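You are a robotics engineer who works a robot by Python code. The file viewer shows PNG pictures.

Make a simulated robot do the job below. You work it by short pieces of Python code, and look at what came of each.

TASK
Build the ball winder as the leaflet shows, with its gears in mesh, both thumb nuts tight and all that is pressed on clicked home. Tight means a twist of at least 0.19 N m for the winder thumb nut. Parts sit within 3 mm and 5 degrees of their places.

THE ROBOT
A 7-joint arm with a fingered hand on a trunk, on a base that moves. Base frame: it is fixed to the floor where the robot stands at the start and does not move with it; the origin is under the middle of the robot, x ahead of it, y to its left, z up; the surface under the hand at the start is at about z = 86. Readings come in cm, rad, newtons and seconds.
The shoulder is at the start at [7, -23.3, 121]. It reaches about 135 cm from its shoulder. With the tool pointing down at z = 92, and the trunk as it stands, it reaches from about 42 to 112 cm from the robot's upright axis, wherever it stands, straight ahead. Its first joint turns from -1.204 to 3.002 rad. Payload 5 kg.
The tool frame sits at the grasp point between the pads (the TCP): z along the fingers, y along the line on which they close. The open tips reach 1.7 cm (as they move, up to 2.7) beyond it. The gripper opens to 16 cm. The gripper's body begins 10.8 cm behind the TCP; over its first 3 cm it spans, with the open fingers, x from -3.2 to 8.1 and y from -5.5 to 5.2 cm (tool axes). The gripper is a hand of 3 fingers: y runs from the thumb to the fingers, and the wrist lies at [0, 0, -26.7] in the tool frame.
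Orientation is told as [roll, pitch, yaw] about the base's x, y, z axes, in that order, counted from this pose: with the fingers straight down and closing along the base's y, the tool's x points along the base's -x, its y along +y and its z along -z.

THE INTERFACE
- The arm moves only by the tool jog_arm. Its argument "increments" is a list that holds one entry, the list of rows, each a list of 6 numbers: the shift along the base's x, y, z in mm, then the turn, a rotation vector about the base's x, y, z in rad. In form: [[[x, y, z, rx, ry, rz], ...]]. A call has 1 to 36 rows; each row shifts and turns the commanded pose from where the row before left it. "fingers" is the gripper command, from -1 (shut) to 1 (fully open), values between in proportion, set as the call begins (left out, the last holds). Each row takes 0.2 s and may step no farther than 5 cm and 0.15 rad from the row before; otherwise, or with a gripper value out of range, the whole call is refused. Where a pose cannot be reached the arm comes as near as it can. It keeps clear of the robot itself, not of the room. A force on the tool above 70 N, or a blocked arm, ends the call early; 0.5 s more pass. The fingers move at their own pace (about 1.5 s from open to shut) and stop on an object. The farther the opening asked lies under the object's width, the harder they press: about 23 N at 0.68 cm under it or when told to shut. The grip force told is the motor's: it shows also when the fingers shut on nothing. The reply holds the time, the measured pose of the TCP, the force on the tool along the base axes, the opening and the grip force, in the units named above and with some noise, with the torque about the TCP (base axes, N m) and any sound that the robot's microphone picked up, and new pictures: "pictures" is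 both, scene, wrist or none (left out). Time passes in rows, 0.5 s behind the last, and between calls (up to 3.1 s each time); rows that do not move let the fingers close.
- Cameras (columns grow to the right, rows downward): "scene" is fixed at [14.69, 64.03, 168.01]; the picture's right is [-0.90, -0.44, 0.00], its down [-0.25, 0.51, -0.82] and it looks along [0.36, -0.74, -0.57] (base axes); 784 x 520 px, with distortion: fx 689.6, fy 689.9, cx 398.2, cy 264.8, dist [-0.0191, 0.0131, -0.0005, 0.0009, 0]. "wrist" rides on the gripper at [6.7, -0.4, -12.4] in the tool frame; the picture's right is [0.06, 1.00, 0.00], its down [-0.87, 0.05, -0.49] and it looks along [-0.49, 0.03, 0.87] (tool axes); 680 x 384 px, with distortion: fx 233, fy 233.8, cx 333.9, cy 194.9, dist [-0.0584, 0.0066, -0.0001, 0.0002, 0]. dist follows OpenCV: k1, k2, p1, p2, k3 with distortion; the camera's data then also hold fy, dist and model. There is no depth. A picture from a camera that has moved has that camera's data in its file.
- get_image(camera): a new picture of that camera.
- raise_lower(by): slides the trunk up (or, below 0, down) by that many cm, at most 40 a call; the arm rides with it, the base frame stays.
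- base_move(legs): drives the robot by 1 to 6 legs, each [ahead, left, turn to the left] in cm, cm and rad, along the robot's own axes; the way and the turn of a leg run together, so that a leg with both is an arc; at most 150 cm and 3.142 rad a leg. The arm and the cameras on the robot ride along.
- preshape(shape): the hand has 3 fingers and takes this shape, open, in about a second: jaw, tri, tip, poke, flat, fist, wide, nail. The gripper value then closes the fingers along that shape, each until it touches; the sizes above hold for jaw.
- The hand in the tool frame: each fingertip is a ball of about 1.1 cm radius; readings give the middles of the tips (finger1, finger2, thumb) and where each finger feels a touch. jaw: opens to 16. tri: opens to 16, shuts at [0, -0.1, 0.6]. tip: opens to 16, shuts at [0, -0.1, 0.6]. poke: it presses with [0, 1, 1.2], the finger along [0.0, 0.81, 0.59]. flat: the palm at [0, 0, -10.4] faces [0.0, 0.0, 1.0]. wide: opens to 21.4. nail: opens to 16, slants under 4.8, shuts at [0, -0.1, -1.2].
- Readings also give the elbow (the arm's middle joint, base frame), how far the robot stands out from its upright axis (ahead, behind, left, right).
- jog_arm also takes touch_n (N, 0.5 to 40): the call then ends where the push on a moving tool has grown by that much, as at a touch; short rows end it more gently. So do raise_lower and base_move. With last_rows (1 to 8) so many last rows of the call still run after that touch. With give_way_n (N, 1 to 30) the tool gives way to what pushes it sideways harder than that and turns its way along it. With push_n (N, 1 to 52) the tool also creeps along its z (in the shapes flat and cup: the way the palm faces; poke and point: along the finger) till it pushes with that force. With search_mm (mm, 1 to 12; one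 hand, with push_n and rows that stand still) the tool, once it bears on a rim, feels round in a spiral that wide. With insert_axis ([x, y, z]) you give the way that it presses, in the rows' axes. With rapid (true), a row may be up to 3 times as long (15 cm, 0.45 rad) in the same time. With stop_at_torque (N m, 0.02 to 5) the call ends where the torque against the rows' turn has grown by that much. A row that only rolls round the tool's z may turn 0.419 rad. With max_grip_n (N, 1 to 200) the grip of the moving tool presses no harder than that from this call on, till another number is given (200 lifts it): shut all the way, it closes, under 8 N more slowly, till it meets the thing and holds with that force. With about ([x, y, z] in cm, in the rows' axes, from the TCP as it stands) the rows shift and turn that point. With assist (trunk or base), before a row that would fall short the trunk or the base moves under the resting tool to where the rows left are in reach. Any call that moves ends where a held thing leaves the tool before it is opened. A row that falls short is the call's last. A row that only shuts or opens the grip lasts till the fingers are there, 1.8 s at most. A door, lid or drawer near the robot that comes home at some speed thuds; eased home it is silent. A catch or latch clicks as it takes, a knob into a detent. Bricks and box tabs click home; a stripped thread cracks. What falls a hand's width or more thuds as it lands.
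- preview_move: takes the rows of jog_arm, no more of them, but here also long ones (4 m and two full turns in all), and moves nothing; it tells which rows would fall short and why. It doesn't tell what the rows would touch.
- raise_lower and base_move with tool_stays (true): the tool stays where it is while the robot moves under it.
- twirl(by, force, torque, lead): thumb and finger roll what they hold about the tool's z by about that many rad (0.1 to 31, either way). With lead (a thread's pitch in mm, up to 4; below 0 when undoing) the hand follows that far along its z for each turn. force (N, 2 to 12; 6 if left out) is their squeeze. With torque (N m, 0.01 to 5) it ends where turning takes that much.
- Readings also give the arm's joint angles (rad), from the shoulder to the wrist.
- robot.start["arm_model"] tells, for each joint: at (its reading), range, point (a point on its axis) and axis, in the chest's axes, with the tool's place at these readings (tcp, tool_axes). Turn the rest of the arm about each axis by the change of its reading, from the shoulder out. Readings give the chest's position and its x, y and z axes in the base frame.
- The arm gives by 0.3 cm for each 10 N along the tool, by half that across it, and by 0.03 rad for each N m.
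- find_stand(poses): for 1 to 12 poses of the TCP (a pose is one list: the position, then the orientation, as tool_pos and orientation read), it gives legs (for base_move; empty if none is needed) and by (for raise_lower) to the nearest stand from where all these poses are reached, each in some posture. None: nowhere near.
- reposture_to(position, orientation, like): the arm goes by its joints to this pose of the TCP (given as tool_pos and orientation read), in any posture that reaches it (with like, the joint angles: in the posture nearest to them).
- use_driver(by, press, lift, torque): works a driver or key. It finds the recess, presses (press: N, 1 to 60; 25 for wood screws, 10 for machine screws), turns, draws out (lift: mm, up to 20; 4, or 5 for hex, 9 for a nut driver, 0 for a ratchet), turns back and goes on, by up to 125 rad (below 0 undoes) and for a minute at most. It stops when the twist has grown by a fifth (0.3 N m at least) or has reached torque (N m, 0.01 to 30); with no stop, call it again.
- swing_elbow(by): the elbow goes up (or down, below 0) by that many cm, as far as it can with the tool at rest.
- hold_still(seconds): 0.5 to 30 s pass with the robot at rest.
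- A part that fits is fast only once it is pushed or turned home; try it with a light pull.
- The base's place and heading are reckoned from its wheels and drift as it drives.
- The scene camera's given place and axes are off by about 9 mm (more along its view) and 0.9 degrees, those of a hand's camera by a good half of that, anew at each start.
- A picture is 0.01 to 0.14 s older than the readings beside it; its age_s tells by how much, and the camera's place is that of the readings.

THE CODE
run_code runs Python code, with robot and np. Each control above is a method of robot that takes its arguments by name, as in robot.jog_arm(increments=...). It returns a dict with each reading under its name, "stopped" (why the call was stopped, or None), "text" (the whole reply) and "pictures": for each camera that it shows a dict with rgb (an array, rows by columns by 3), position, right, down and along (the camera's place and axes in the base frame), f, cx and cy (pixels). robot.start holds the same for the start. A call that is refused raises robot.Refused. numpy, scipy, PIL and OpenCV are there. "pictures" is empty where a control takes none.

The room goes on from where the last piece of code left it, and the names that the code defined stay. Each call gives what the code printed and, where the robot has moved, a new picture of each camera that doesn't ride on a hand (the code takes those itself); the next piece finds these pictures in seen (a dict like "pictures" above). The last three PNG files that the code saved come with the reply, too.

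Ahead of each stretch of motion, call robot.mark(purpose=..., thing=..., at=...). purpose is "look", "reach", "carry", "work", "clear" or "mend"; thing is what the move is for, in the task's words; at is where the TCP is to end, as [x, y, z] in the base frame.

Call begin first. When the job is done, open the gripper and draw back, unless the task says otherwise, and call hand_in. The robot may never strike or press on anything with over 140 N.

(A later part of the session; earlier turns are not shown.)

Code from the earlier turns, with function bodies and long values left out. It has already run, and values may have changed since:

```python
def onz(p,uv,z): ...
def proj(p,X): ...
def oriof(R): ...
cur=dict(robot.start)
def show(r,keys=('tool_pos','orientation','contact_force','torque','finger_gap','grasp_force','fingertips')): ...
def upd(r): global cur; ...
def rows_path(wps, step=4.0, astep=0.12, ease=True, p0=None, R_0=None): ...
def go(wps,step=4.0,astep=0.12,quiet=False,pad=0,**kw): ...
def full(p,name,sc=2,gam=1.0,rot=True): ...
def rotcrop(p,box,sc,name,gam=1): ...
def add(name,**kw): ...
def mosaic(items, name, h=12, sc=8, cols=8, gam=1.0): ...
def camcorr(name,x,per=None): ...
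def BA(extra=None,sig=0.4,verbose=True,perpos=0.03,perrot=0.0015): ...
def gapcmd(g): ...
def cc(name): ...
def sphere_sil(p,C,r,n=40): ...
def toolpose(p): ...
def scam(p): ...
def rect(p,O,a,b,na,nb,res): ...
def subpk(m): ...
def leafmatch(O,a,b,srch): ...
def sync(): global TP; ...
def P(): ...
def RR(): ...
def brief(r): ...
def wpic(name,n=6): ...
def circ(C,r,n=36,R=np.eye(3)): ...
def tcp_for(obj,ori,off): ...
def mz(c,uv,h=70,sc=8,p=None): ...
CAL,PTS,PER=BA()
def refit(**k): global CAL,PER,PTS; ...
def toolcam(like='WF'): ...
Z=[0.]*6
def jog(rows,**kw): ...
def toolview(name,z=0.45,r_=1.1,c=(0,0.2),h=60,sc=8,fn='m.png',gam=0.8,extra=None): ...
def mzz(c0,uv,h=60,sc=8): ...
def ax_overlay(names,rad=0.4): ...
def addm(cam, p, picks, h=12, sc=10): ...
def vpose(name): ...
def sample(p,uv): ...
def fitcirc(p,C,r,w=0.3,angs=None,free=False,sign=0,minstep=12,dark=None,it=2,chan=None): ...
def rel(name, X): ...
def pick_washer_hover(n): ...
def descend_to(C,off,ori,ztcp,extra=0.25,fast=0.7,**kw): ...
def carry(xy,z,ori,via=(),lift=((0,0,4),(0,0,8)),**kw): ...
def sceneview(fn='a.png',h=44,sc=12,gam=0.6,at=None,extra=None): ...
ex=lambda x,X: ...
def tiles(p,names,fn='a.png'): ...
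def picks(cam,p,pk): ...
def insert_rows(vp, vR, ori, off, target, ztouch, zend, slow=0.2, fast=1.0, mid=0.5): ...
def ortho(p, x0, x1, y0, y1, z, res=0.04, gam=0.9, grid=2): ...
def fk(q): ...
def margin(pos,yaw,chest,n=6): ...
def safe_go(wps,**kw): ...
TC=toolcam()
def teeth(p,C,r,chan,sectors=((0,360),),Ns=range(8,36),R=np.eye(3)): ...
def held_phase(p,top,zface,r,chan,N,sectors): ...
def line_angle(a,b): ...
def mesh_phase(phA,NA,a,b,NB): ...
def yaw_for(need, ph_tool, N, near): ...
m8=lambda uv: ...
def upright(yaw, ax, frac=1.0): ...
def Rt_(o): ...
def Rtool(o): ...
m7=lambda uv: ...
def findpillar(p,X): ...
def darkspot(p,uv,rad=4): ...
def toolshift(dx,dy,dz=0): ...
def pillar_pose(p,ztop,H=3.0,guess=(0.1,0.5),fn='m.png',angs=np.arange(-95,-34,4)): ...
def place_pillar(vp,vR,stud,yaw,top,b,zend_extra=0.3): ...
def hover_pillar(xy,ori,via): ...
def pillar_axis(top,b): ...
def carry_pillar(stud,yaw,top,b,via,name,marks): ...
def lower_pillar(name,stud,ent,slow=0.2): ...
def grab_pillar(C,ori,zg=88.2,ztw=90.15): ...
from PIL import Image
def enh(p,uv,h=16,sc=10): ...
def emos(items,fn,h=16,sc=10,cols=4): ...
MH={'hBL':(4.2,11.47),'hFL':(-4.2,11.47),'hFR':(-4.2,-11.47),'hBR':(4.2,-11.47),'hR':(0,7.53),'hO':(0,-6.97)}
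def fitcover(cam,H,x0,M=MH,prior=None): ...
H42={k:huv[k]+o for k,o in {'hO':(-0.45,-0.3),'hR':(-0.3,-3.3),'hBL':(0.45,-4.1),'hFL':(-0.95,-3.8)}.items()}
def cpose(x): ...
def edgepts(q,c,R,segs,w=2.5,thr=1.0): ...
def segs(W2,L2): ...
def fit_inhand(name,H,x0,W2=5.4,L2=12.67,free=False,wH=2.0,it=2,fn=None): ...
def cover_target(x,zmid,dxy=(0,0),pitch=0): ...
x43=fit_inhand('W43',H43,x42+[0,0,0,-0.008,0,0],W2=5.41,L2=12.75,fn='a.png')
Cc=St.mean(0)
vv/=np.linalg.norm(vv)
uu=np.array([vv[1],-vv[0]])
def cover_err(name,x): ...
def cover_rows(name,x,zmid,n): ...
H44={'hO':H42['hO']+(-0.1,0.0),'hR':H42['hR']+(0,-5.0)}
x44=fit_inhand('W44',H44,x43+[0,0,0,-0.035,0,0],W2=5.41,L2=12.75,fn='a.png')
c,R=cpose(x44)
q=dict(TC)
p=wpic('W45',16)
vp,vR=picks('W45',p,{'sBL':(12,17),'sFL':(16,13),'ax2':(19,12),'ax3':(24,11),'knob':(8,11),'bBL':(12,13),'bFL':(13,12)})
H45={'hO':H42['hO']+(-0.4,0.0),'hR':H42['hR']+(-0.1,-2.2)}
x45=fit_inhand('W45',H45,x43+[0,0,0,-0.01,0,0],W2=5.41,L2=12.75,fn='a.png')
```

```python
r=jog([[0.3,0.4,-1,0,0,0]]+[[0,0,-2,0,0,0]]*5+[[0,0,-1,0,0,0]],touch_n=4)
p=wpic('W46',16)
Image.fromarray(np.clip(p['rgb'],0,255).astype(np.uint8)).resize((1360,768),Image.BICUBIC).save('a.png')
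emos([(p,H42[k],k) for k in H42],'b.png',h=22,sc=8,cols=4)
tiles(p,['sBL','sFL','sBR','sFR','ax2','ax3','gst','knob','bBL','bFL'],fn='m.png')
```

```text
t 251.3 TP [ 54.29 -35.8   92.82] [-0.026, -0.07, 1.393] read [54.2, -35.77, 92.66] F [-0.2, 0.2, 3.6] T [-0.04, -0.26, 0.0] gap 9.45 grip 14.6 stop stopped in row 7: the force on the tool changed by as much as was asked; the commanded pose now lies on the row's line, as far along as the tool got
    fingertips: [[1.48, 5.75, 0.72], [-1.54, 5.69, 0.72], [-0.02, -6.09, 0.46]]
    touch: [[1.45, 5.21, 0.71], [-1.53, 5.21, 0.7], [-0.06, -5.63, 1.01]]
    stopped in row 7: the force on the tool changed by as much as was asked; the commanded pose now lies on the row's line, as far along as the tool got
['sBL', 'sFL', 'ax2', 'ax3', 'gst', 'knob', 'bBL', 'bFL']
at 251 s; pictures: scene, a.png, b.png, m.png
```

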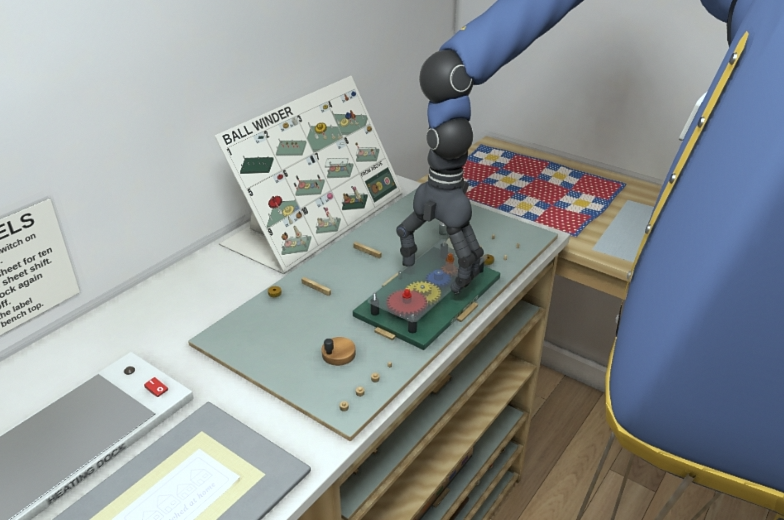

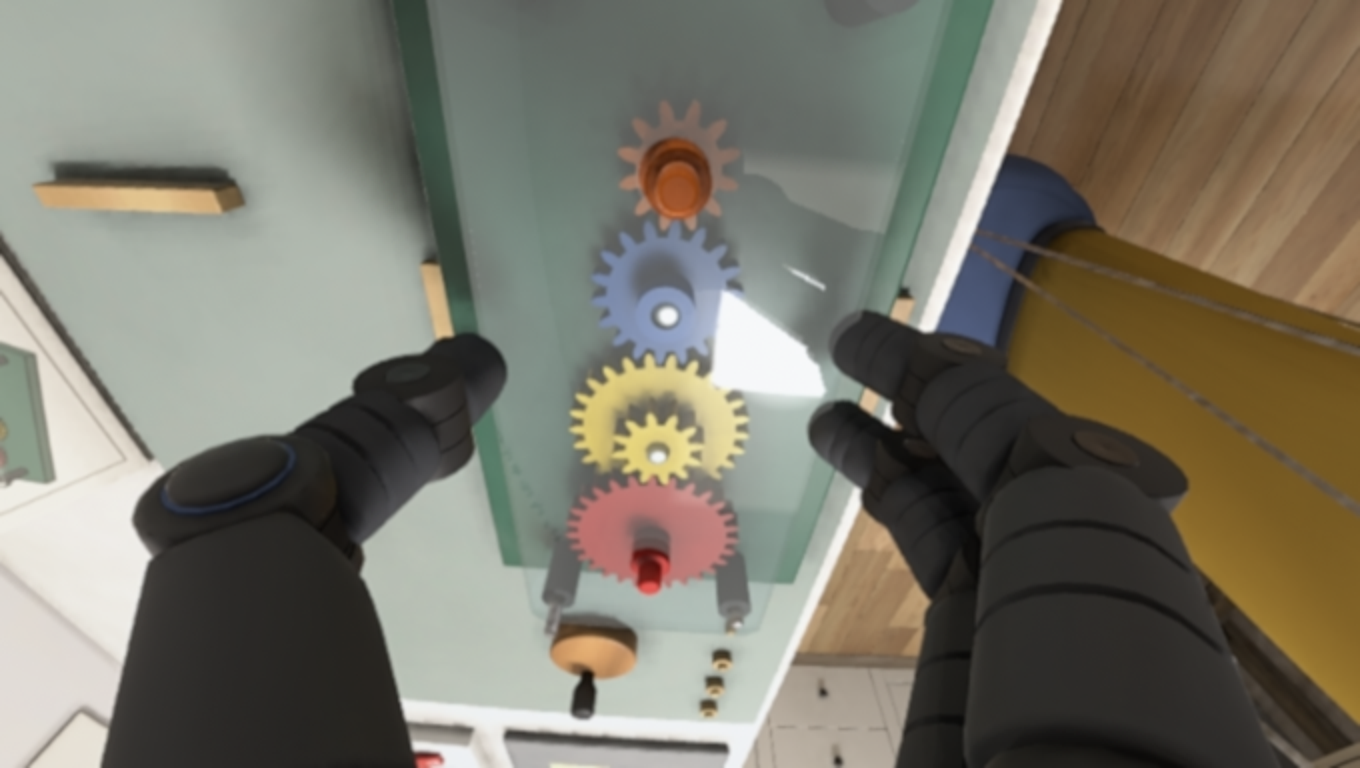

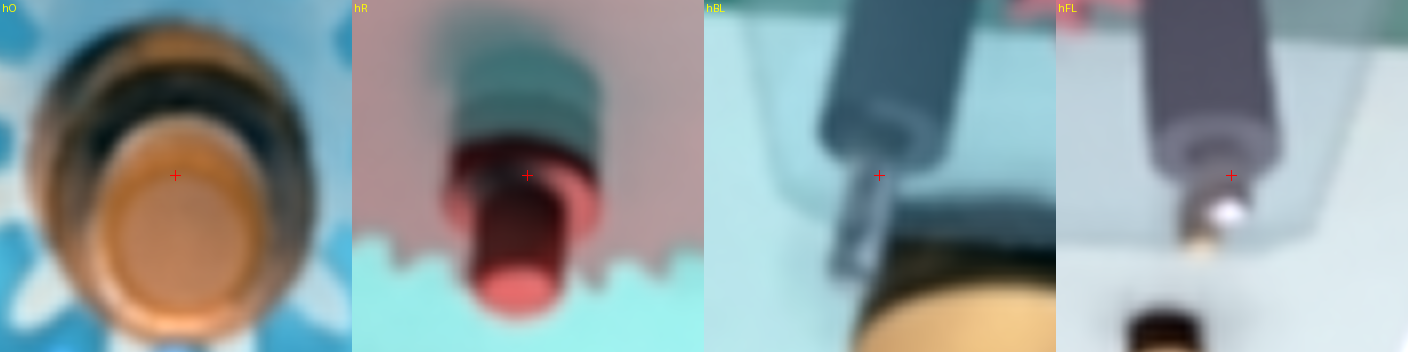

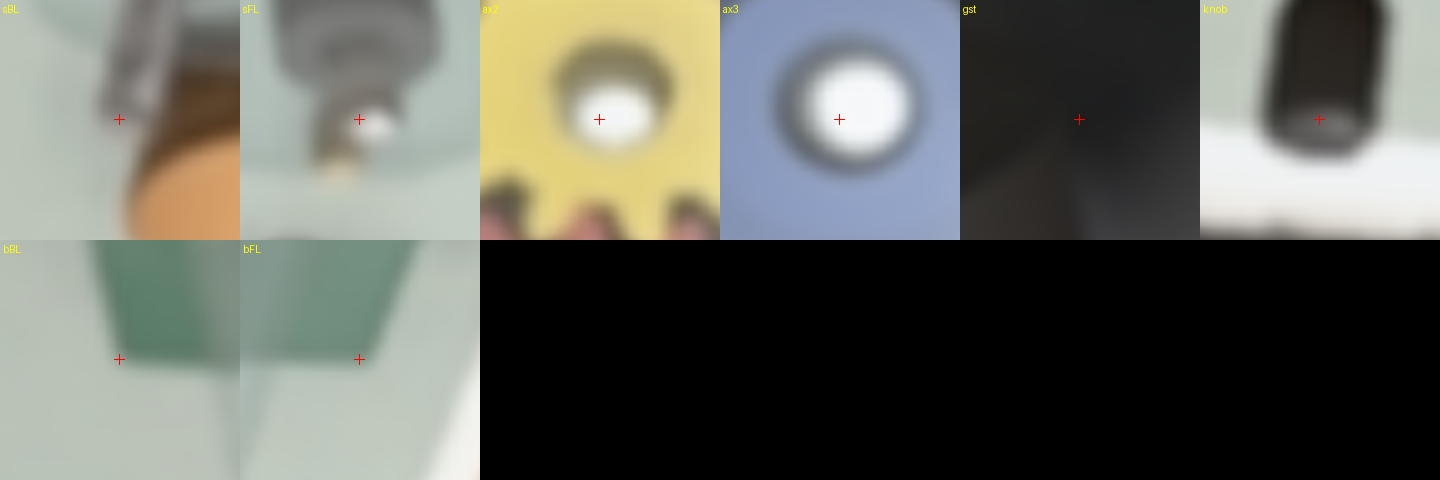

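```python
vp,vR=picks('W46',p,{'sBL':(5,3),'sFL':(15,5),'ax2':(14,-3),'ax3':(18,-13),'knob':(4,6),'bBL':(3,2),'bFL':(11,4)})
print(vp,oriof(vR))
H46={'hO':H42['hO']+(-0.5,0.0),'hR':H42['hR']+(-0.4,0.8)}
x46=fit_inhand('W46',H46,x43+[0,0,0,0.0,0,0],W2=5.41,L2=12.75,fn='a.png',wH=1.0)
cover_err('W46',x46)
crn=np.array([[*(Cc+a*uu+b_*vv),z] for a in(-5.41,5.41) for b_ in np.linspace(-12.75,12.75,14) for z in (91.9,)])
sceneview('m.png',h=75,sc=7,gam=0.8,at=np.array([54,-34,92]),extra=crn);
```

```text
W46 res {'sBL': [0.1, 0.1], 'sFL': [-0.3, -0.1], 'ax2': [-0.1, -0.0], 'ax3': [-0.1, 0.1], 'knob': [0.0, 0.0], 'bBL': [0.1, -0.1], 'bFL': [0.1, -0.1]}
[ 54.4  -35.71  92.75] [-0.03 -0.07  1.39]
W46 c [-1.35 -0.07  1.15] deg [-3.39  1.97 -0.27] W2,L2 5.41 12.75 holes [ 0.05  0.17 -0.62 -2.09] edges 73 0.21
cover [ 54.75 -34.32  91.7 ] [  0.56   0.44 -10.37] base [ 54.73 -34.27] -10.322961159156513
hBL [ 0.03 -0.05 -1.76]
hFL [ 0.02 -0.05 -0.66]
hFR [ 0.01 -0.02 -1.92]
hBR [ 0.01 -0.04 -0.96]
at 251 s; pictures: a.png, m.png
```

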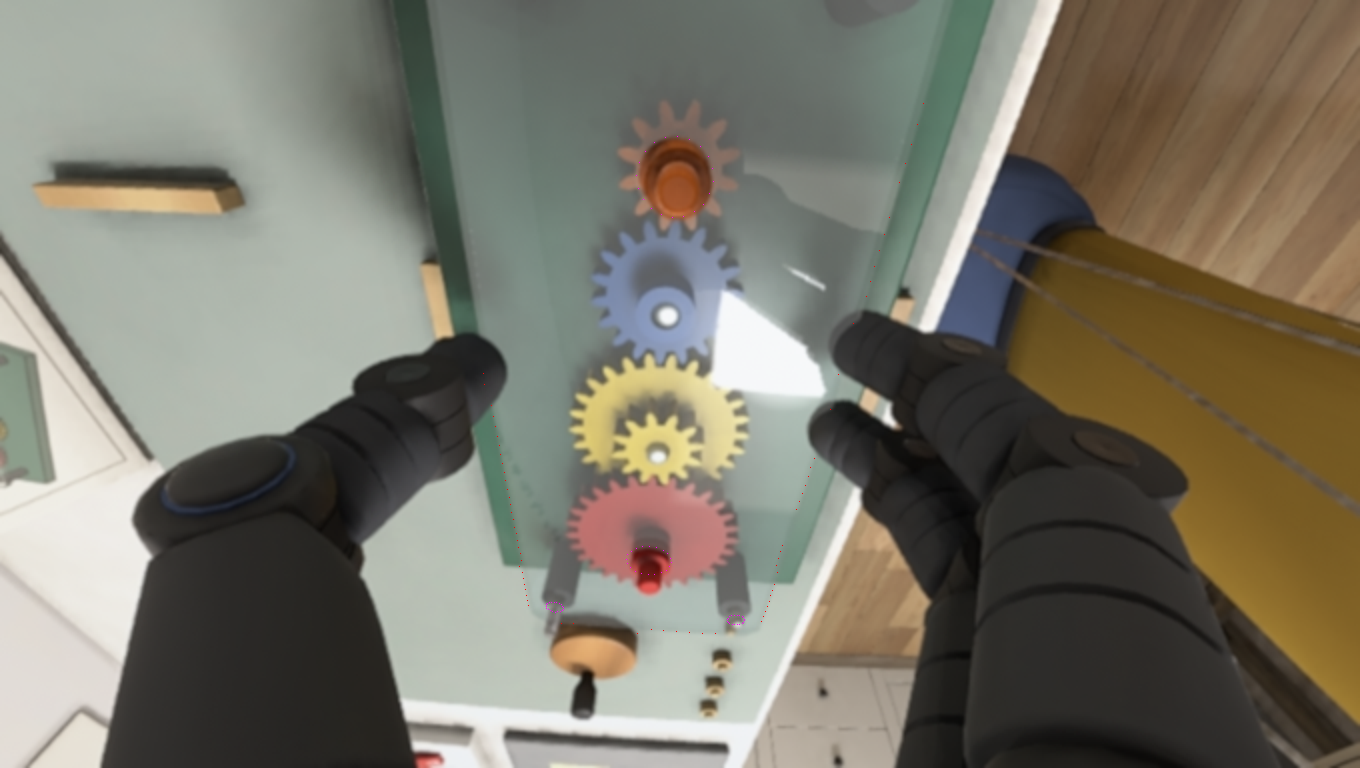

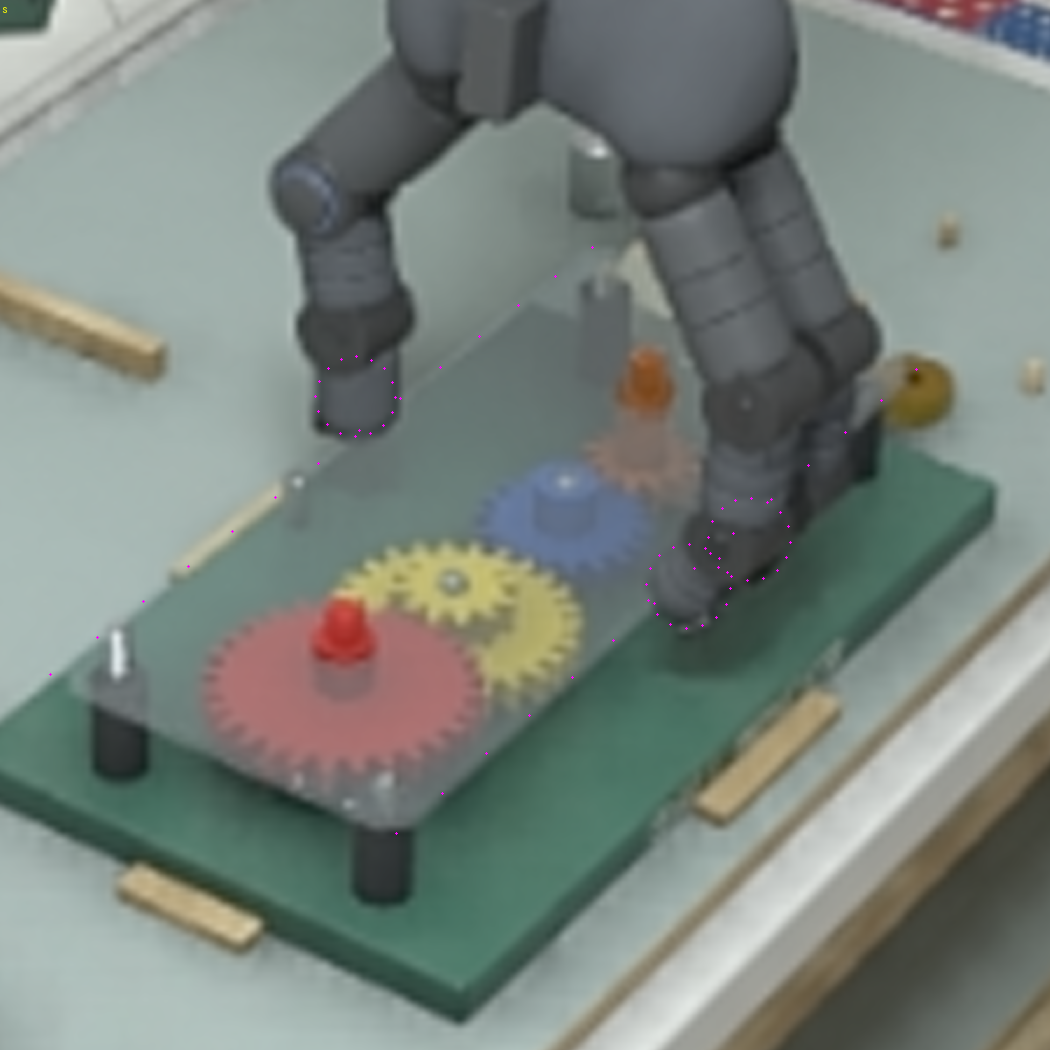

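```python
robot.mark(purpose='clear',thing='clear cover',at=[54.3,-35.8,97.0])
r=jog([Z,Z],fingers=gapcmd(12.3),max_grip_n=200)
p0=P(); go([(p0+[0,0,4.3],[0,0,np.radians(80)])])
p=wpic('W47',16)
Image.fromarray(np.clip(p['rgb'],0,255).astype(np.uint8)).resize((1360,768),Image.BICUBIC).save('a.png')
print(cur["joints allow a turn about the tool's z of"],cur['joint angles'])
print([ (np.round(j['range'],2).tolist()) for j in robot.start['arm_model']['joints']] if 'joints' in robot.start['arm_model'] else robot.start['arm_model'])
emos([(cc('W41'),np.array([655,75.]),'W41'),(cc('W42'),np.array([602,73.]),'W42')],'b.png',h=26,sc=13)
crn=np.array([[*(Cc+a*uu+b_*vv),z] for a in(-5.41,5.41) for b_ in np.linspace(-12.75,12.75,14) for z in (91.9,)])
sceneview('m.png',h=75,sc=7,gam=0.8,at=np.array([54,-34,92]),extra=crn);
```

```text
t 253.2 TP [ 54.38 -35.79  92.65] [-0.027, -0.07, 1.396] read [54.22, -35.81, 92.65] F [0.1, 0.9, -0.2] T [0.01, 0.01, -0.01] gap 12.36 grip 0.1 stop None
    mean force: [-2.74, 0.54, 3.34]
    fingertips: [[1.45, 7.17, 0.66], [-1.37, 7.17, 0.62], [-0.03, -7.38, 0.37]]
t 254.1 TP [ 54.61 -35.63  96.77] [0.004, -0.002, 1.392] read [54.35, -35.78, 96.88] F [0.1, 0.7, -0.1] T [0.04, 0.0, -0.03] gap 12.36 grip 0.0 stop None
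    fingertips: [[1.45, 7.17, 0.66], [-1.37, 7.17, 0.62], [-0.03, -7.38, 0.37]]
[3.316, -2.618] [1.637, 1.059, -2.084, 2.19, -1.175, -0.23, -0.318]
{'at': [2.17067, 0.29618, -1.75824, 1.76051, -1.46102, 0.55711, 1.44077], 'range': [[-1.15192, 2.96706], [-0.40143, 2.56563], [-2.56563, 2.56563], [0.03491, 2.51327], [-1.46608, 1.46608], [-2.00713, 2.00713], [-3.00197, 3.00197]], 'point': [[6.45, -14.25, 0.12], [6.45, -23.05, 0.14], [19.71, -27.95, 9.31], [51.93, -35.83, 30.73], [63.04, 5.23, 28.71], [68.04, 4.56, 20.76], [68.08, 4.53, 15.26]], 'axis': [[0.0, -1.0, 0.0023], [0.5683, -0.0019, -0.8228], [0.787, -0.2907, 0.5443], [-0.5137, 0.1801, 0.8389], [0.8373, -0.1083, 0.5359], [0.1299, 0.9915, -0.0026], [0.0081, -0.0037, -1.0]], 'slides': [False, False, False, False, False, False, False], 'tcp': [68.26, 4.46, -5.91], 'tool_axes': [[-1.0, 0.0002, -0.0081], [0.0002, 1.0, -0.0037], [0.0081, -0.0037, -1.0]]}
at 254 s; pictures: scene, a.png, b.png, m.png
```

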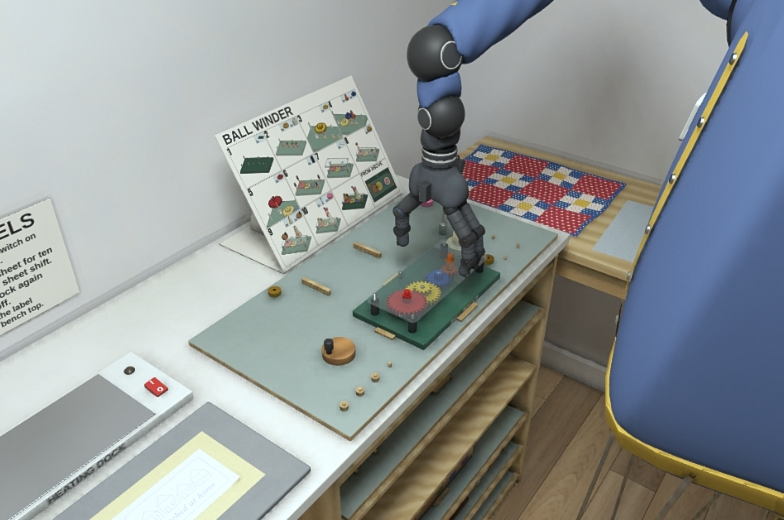

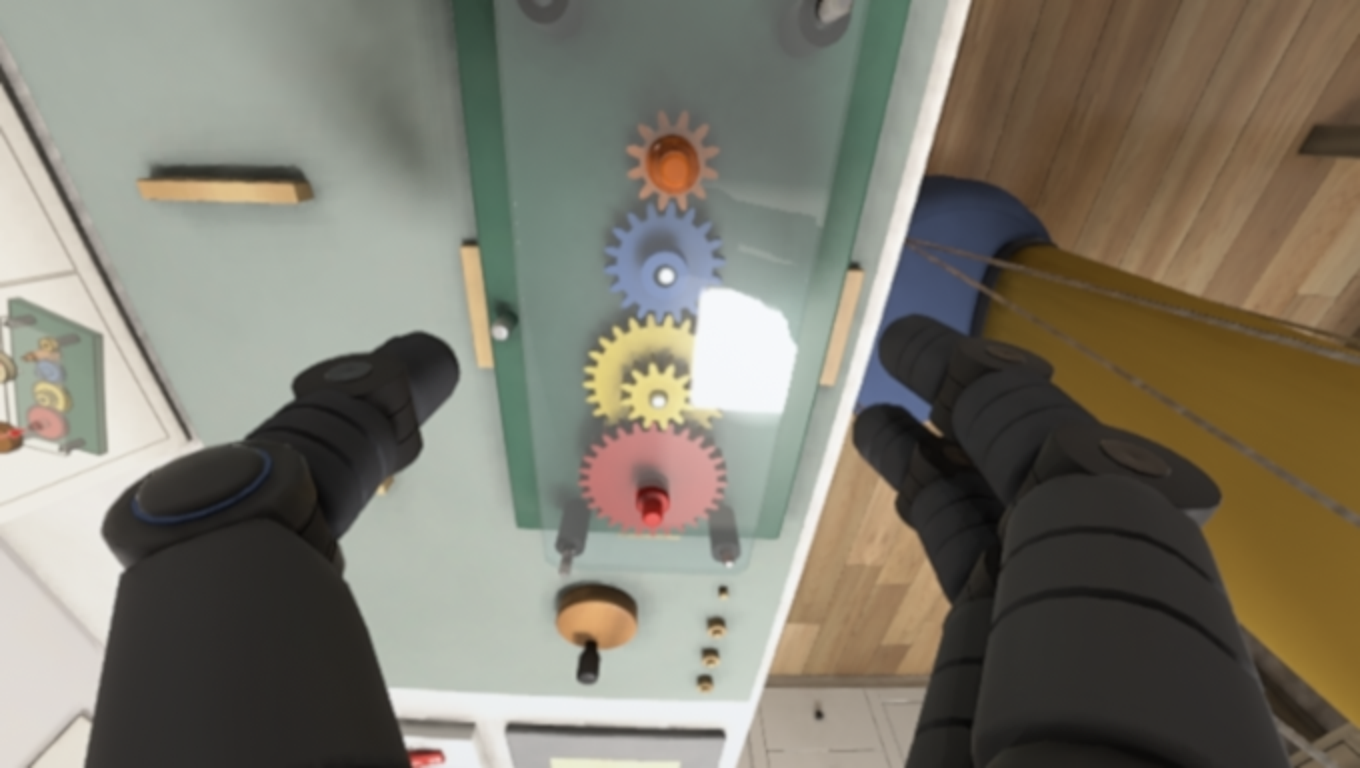

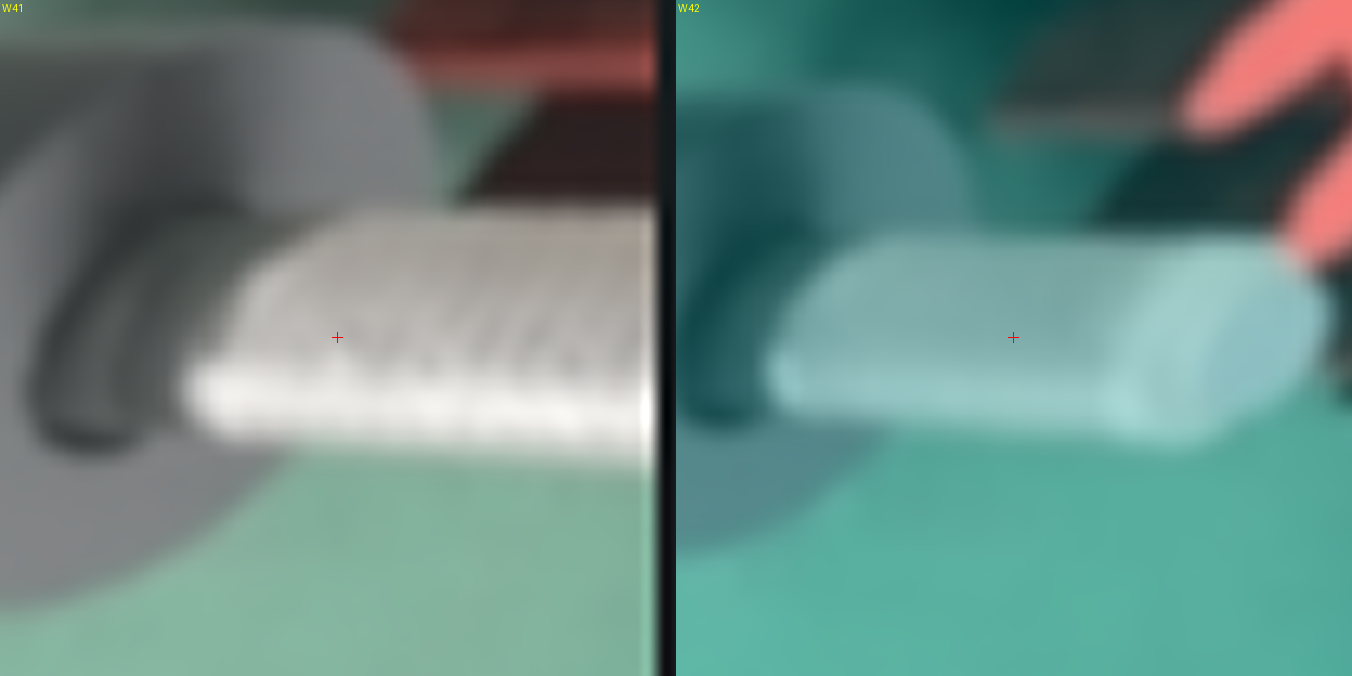

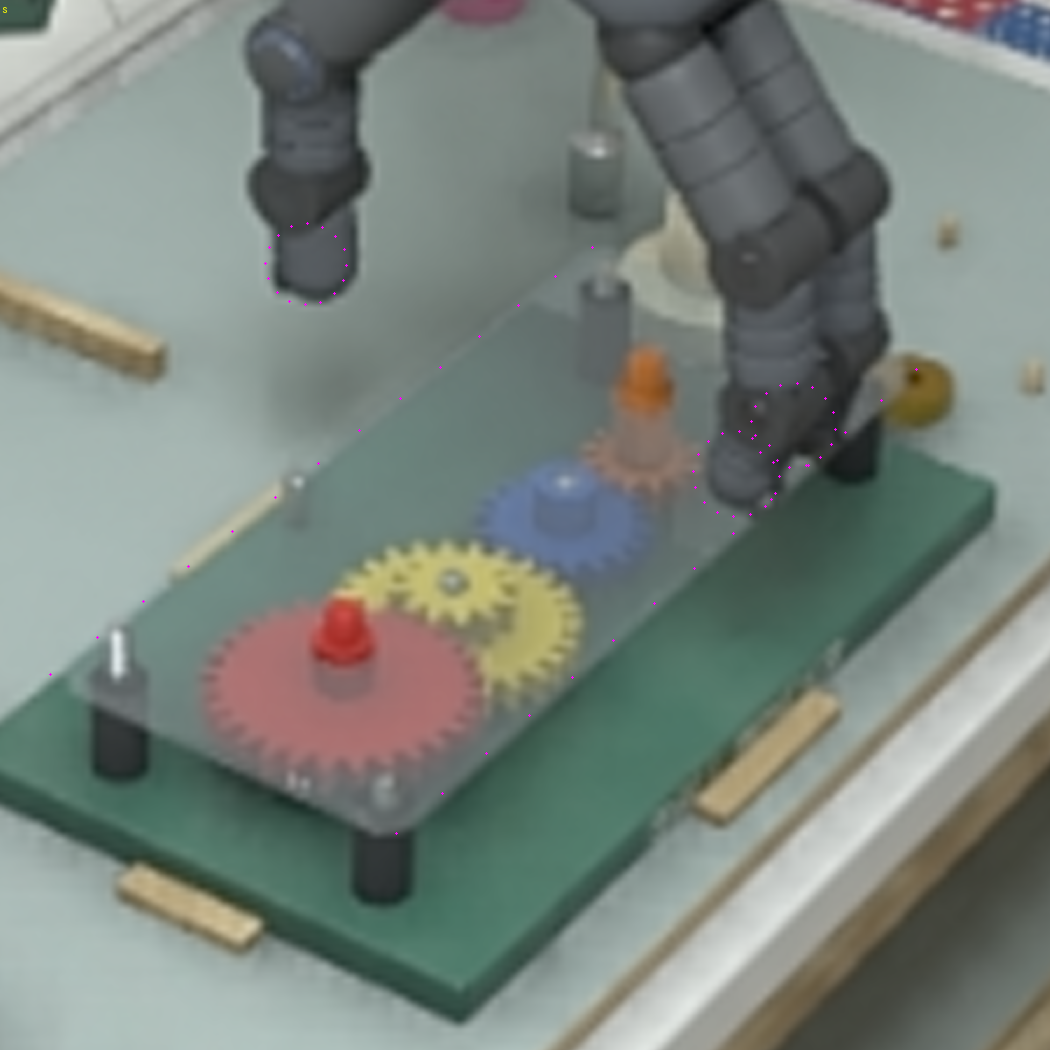

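```python
tiles(cc('W47'),['sBL','sFL','ax2','ax3','gst','knob','bBL','bFL'],fn='b.png')
ON=[0,0,np.radians(170)]
g=tcp_for([*PTS['nut1'][:2],87.2],ON,[0,0.4,0])
robot.mark(purpose='reach',thing='thumb nut',at=[float(v) for v in g])
safe_go([(np.array([70,-28,97.0]),[0,0,np.radians(135)]),(g+[-1.5,-0.7,6.0],ON),(g+[0,0,4.0],ON)],fingers=gapcmd(3.7),astep=0.14)
p=wpic('Wh',12)
uv=darkspot(p,proj(p,PTS['nut1'])[0],rad=8); C=onz(p,uv,88.53); print(C,PTS['nut1'])
C2,r_,pts,e=fitcirc(p,C,1.3,free=True); print(C2,r_,len(pts),e)
mosaic([(p,uv,'nut',np.vstack([proj(p,circ(C,1.3)),[uv],proj(p,circ([*C[:2],87.2],1.3))]))],'m.png',h=90,sc=5,gam=0.7)
```

```text
['sBL', 'sFL', 'ax2', 'ax3', 'gst', 'knob', 'bBL', 'bFL']
t 257.4 TP [ 81.43 -21.32  91.23] [-0.002, 0.002, 2.969] read [81.31, -21.37, 91.24] F [0.2, -0.1, 0.1] T [0.01, 0.0, 0.0] gap 3.74 grip 0.2 stop None
    fingertips: [[1.51, 2.86, -1.17], [-1.54, 2.92, -1.2], [-0.05, -3.11, -1.27]]
[ 81.54 -21.76  88.53] [ 81.52 -21.77  88.52]
[ 81.55 -21.75  88.53] 1.2597816880454642 48 0.005748678333455048
at 257 s; pictures: scene, b.png, m.png
```

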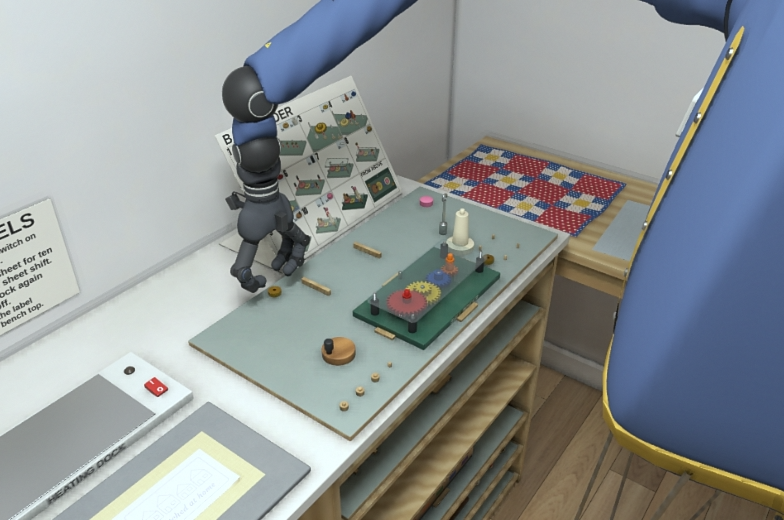

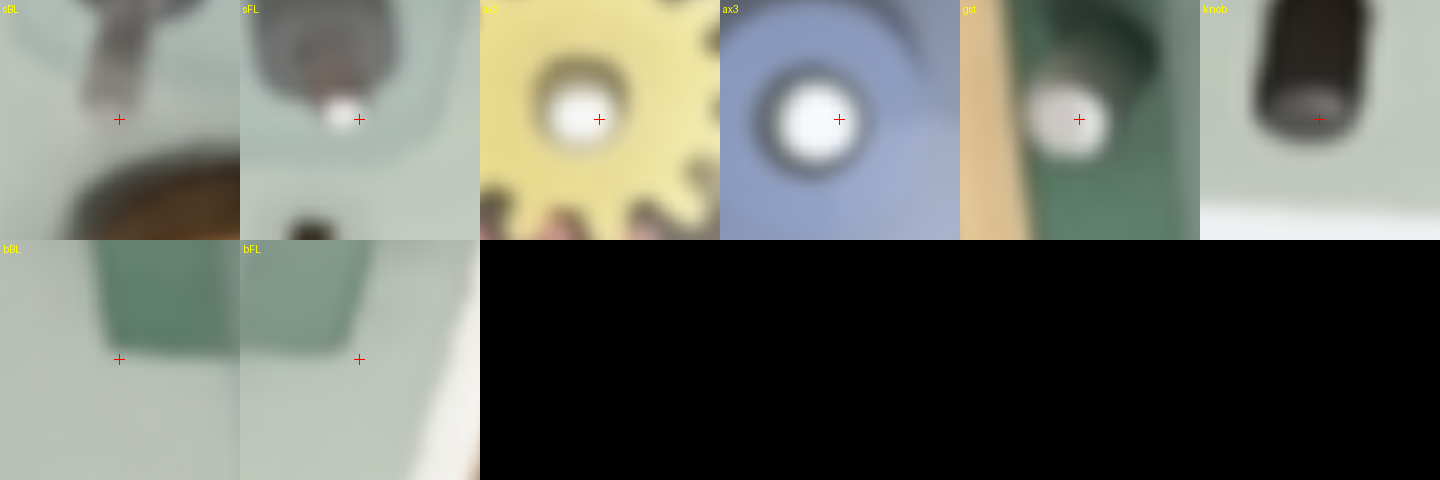

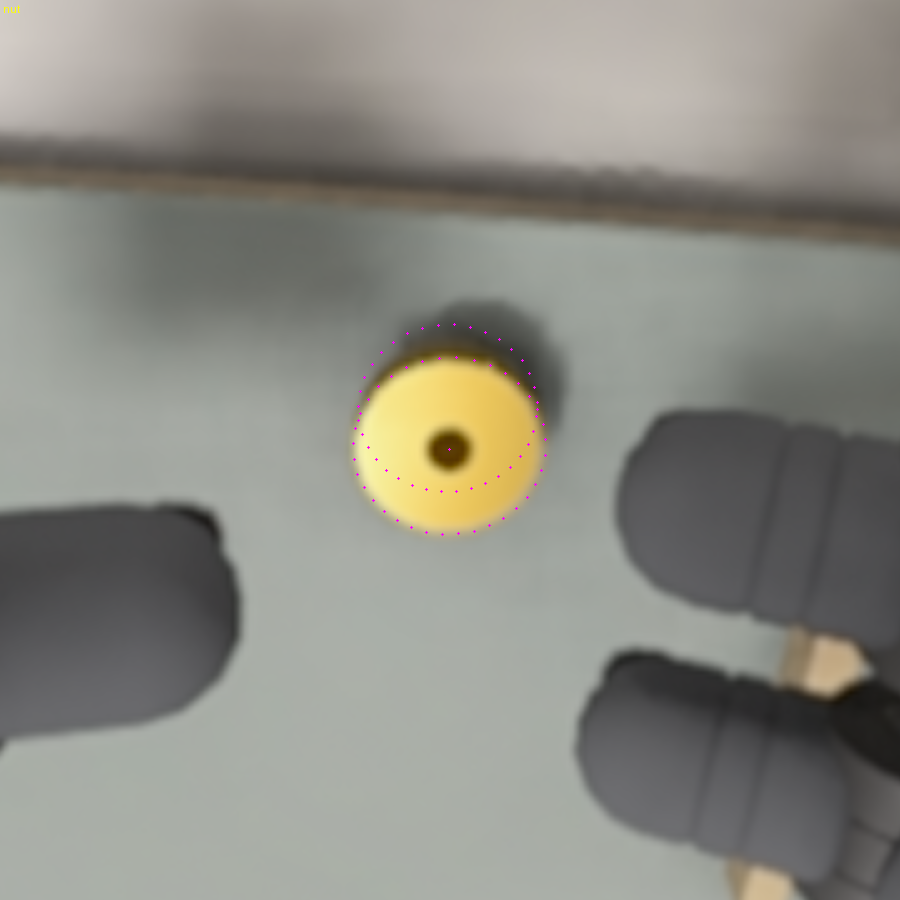

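```python
N=PTS['nut1']; it=[]
for nm in ['Wh','W36','W38','W41','W40','W35']:
    q=cc(nm); it.append((q,proj(q,N-[0,0,0.6])[0],nm,np.vstack([proj(q,circ([*N[:2],z],1.28,16)) for z in (88.52,87.2)])))
mosaic(it[:1]+it[3:5],'a.png',h=34,sc=7,cols=3,gam=0.6)
mosaic(it[1:3]+it[5:],'b.png',h=16,sc=15,cols=3,gam=0.6)
```

```text
at 257 s; pictures: a.png, b.png
```

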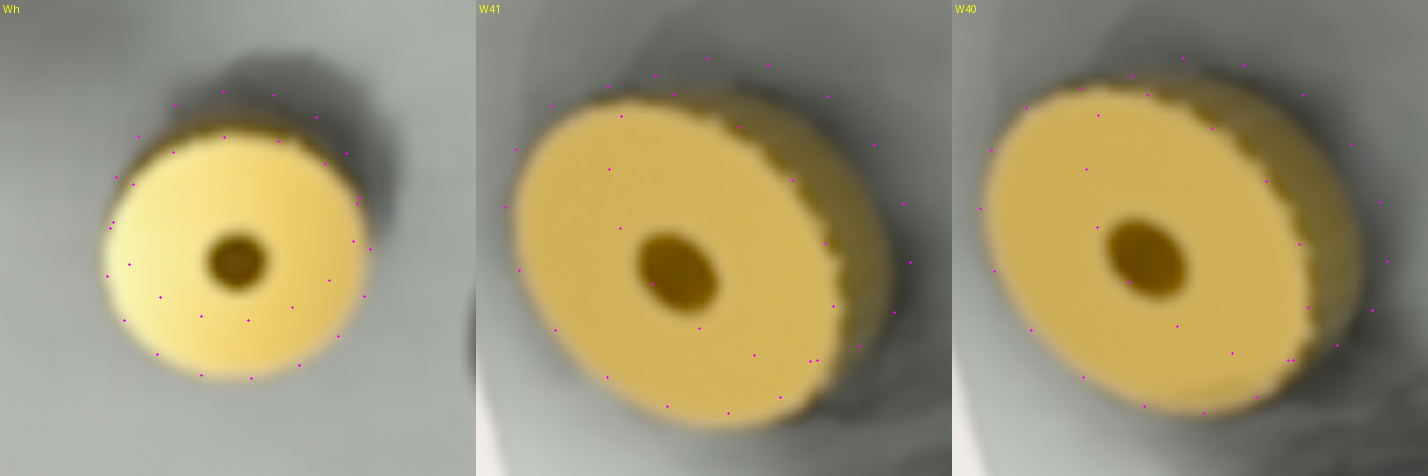

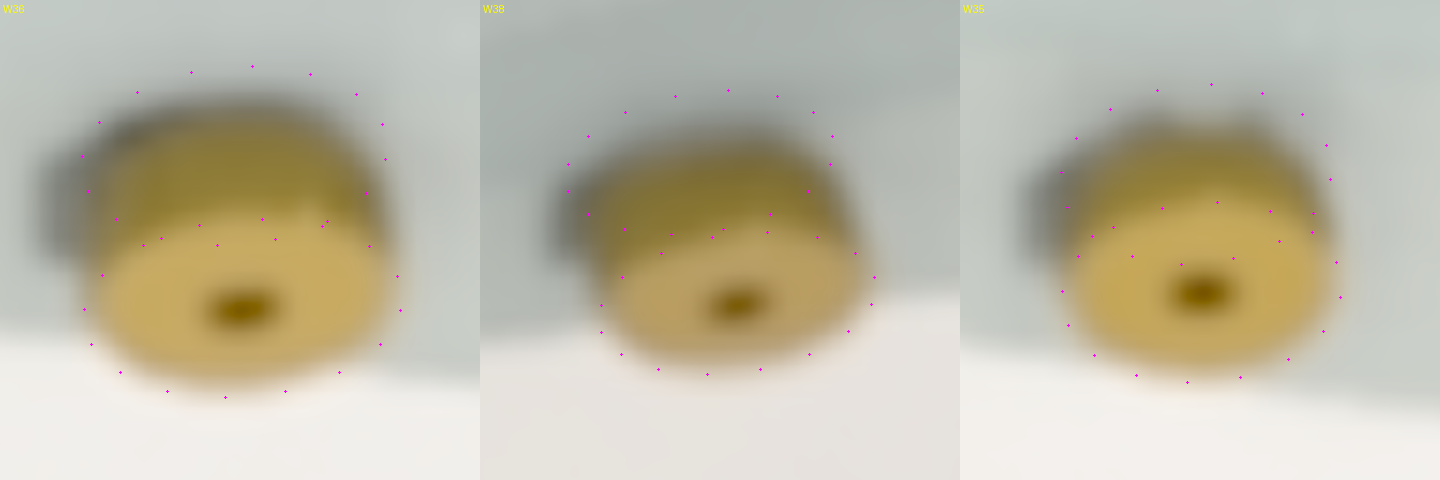

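```python
r=descend_to(C2,(0,0.4),ON,87.2,extra=0.25,fast=1.0,touch_n=2.5)
p=wpic('Wref',8); q=dict(TC); q['rgb']=p['rgb']
uv=darkspot(q,proj(q,[0,0.4,-1.45])[0],rad=8)
def nutpose(p,z0,guess=(0,0.4),fn='m.png',R=1.26):
    q=dict(TC); q['rgb']=p['rgb']; uv=darkspot(q,proj(q,[guess[0],guess[1],z0])[0],rad=6); t=onz(q,uv,z0)
    C,r_,pts,e=fitcirc(q,t,R,free=True,w=0.2,dark=70,minstep=25); zz=TC['position'][2]+(z0-TC['position'][2])*R/r_
    print('hole',np.round(t,3),'rim',np.round(C,3),round(r_,3),len(pts),round(e,3),'z by size',round(zz,2),np.round(onz(q,uv,zz),3))
    if fn: mosaic([(q,uv,'nut',np.vstack([proj(q,pts),[uv]]))],fn,h=50,sc=9,gam=0.7)
    return t
t=nutpose(p,-1.45)
```

```text
t 260.1 TP [ 81.56 -21.38  87.28] [0.005, -0.005, 2.966] read [81.47, -21.59, 87.14] F [0.2, 1.1, 0.5] T [-0.08, 0.08, 0.02] gap 3.69 grip 0.0 stop stopped in row 7: the force on the tool changed by as much as was asked; the commanded pose now lies on the row's line, as far along as the tool got
    fingertips: [[1.51, 2.86, -1.17], [-1.54, 2.92, -1.2], [-0.05, -3.11, -1.27]]
    touch: [-, [-1.56, 6.04, -1.2], -]
    stopped in row 7: the force on the tool changed by as much as was asked; the commanded pose now lies on the row's line, as far along as the tool got
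hole [ 0.1   0.32 -1.45] rim [ 0.11  0.3  -1.45] 1.229 33 0.006 z by size -1.19 [-0.07  0.34 -1.19]
at 260 s; pictures: scene, m.png
```

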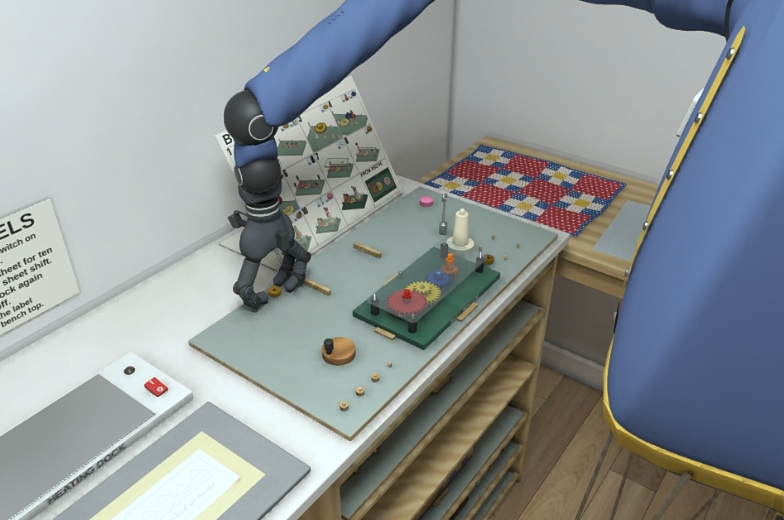

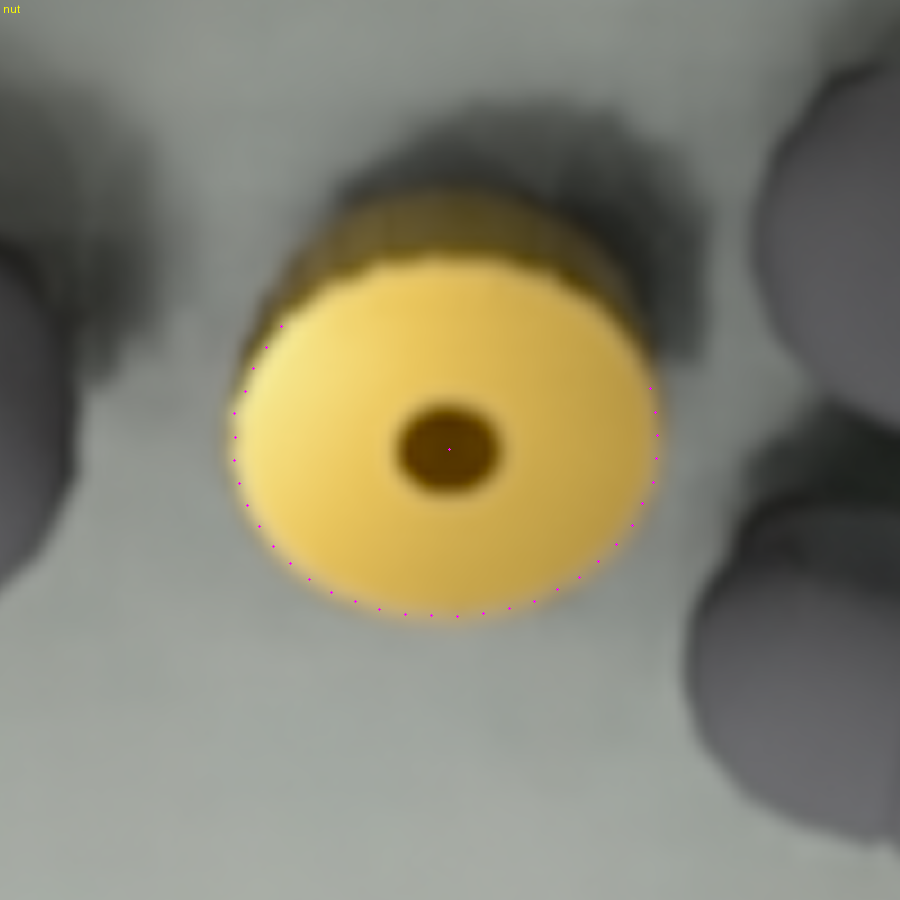

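```python
print(cur["joints allow a turn about the tool's z of"])
r=jog([[0,0,1,0,0,0.15],[0,0,0,0,0,0.15],[0,0,-1.5,0,0,0],[0,0,-1.5,0,0,0]],touch_n=2.5,about=list(RR()@np.array([0,0.35,0])))
p=wpic('Wref',8); t=nutpose(p,-1.4)
```

```text
[5.236, -1.222]
t 261.7 TP [ 81.46 -21.38  87.09] [0.002, -0.003, -3.017] read [81.35, -21.53, 87.13] F [-0.1, -0.2, -0.1] T [-0.01, -0.01, -0.01] gap 3.71 grip 0.0 stop stopped in row 4: the force on the tool changed by as much as was asked; the commanded pose now lies on the row's line, as far along as the tool got
    fingertips: [[1.51, 2.86, -1.17], [-1.51, 2.95, -1.06], [-0.05, -3.11, -1.27]]
    touch: [-, [-1.16, 2.38, -0.05], -]
    stopped in row 4: the force on the tool changed by as much as was asked; the commanded pose now lies on the row's line, as far along as the tool got
hole [ 0.08  0.37 -1.4 ] rim [ 0.1   0.35 -1.4 ] 1.235 31 0.003 z by size -1.19 [-0.05  0.38 -1.19]
at 262 s; pictures: scene, m.png
```

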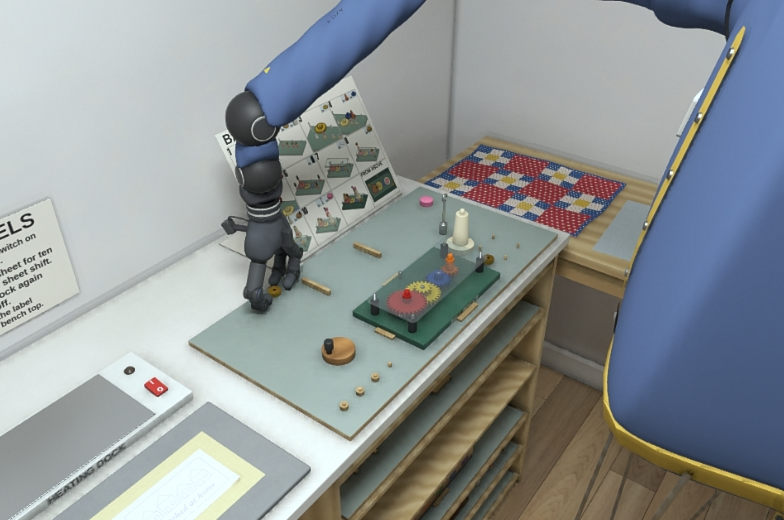

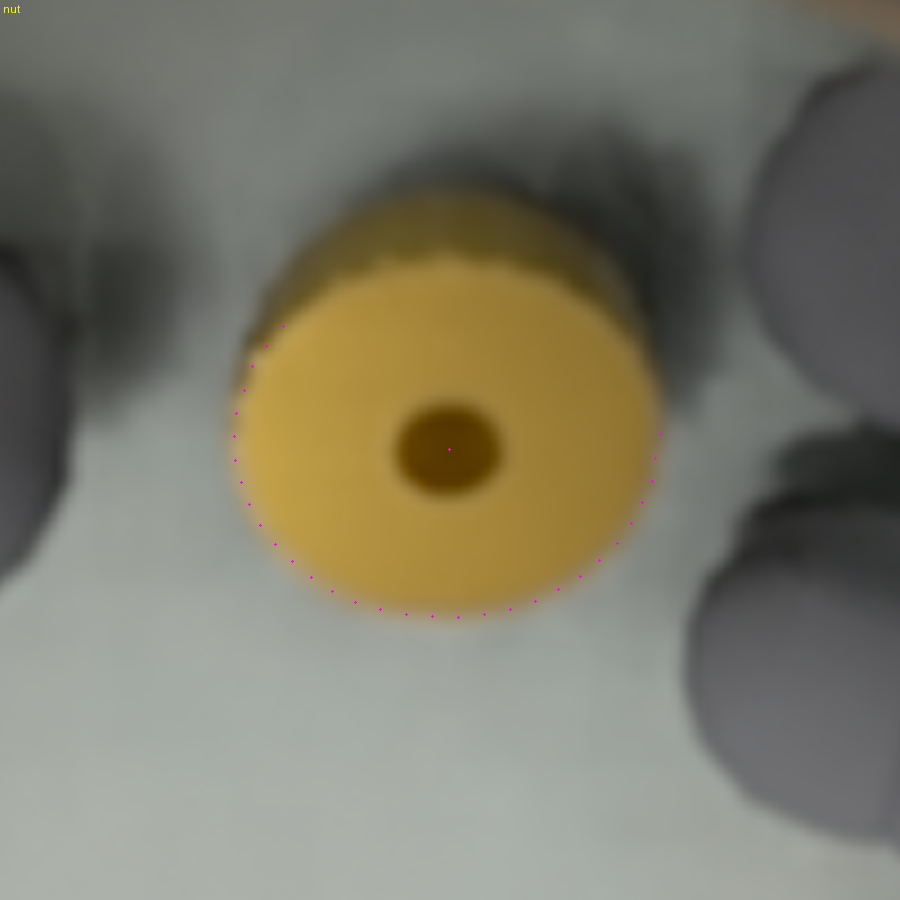

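```python
r=jog([Z,Z,Z,Z],fingers=-1,max_grip_n=7); assert r['grasp_force']>3
robot.mark(purpose='carry',thing='thumb nut',at=[60.9,-23.3,93.0])
r=jog([[0,0,4,0,0,0],[0,0,8,0,0,0],[0,0,8,0,0,0]])
p=wpic('W48',10); t=nutpose(p,-1.35)
```

```text
t 263.7 TP [ 81.46 -21.36  87.08] [0.002, -0.002, -3.017] read [81.34, -21.52, 87.11] F [0.2, -0.4, -0.4] T [-0.03, 0.02, 0.02] gap 1.17 grip 7.1 stop None
    mean force: [-0.09, -0.08, 0.0]
    fingertips: [[1.48, 1.52, -1.2], [-1.52, 1.47, -1.29], [0.06, -1.96, -1.32]]
    touch: [[0.8, 0.9, -1.2], [-0.99, 0.82, -1.19], [0.14, -1.09, -1.31]]
t 264.7 TP [ 81.37 -21.24  89.12] [0.001, 0.0, -3.017] read [81.36, -21.33, 88.96] F [0.2, 0.5, -0.7] T [0.0, -0.02, 0.0] gap 1.21 grip 7.3 stop None
    fingertips: [[1.42, 1.38, -1.14], [-1.52, 1.47, -1.29], [-0.03, -1.96, -1.32]]
    touch: [[0.84, 0.93, -1.21], [-1.01, 0.74, -1.22], [0.11, -1.06, -1.29]]
hole [-0.05  0.2  -1.35] rim [-0.12  0.15 -1.35] 1.166 10 0.004 z by size -0.52 [-0.6   0.25 -0.52]
at 265 s; pictures: scene, m.png
```

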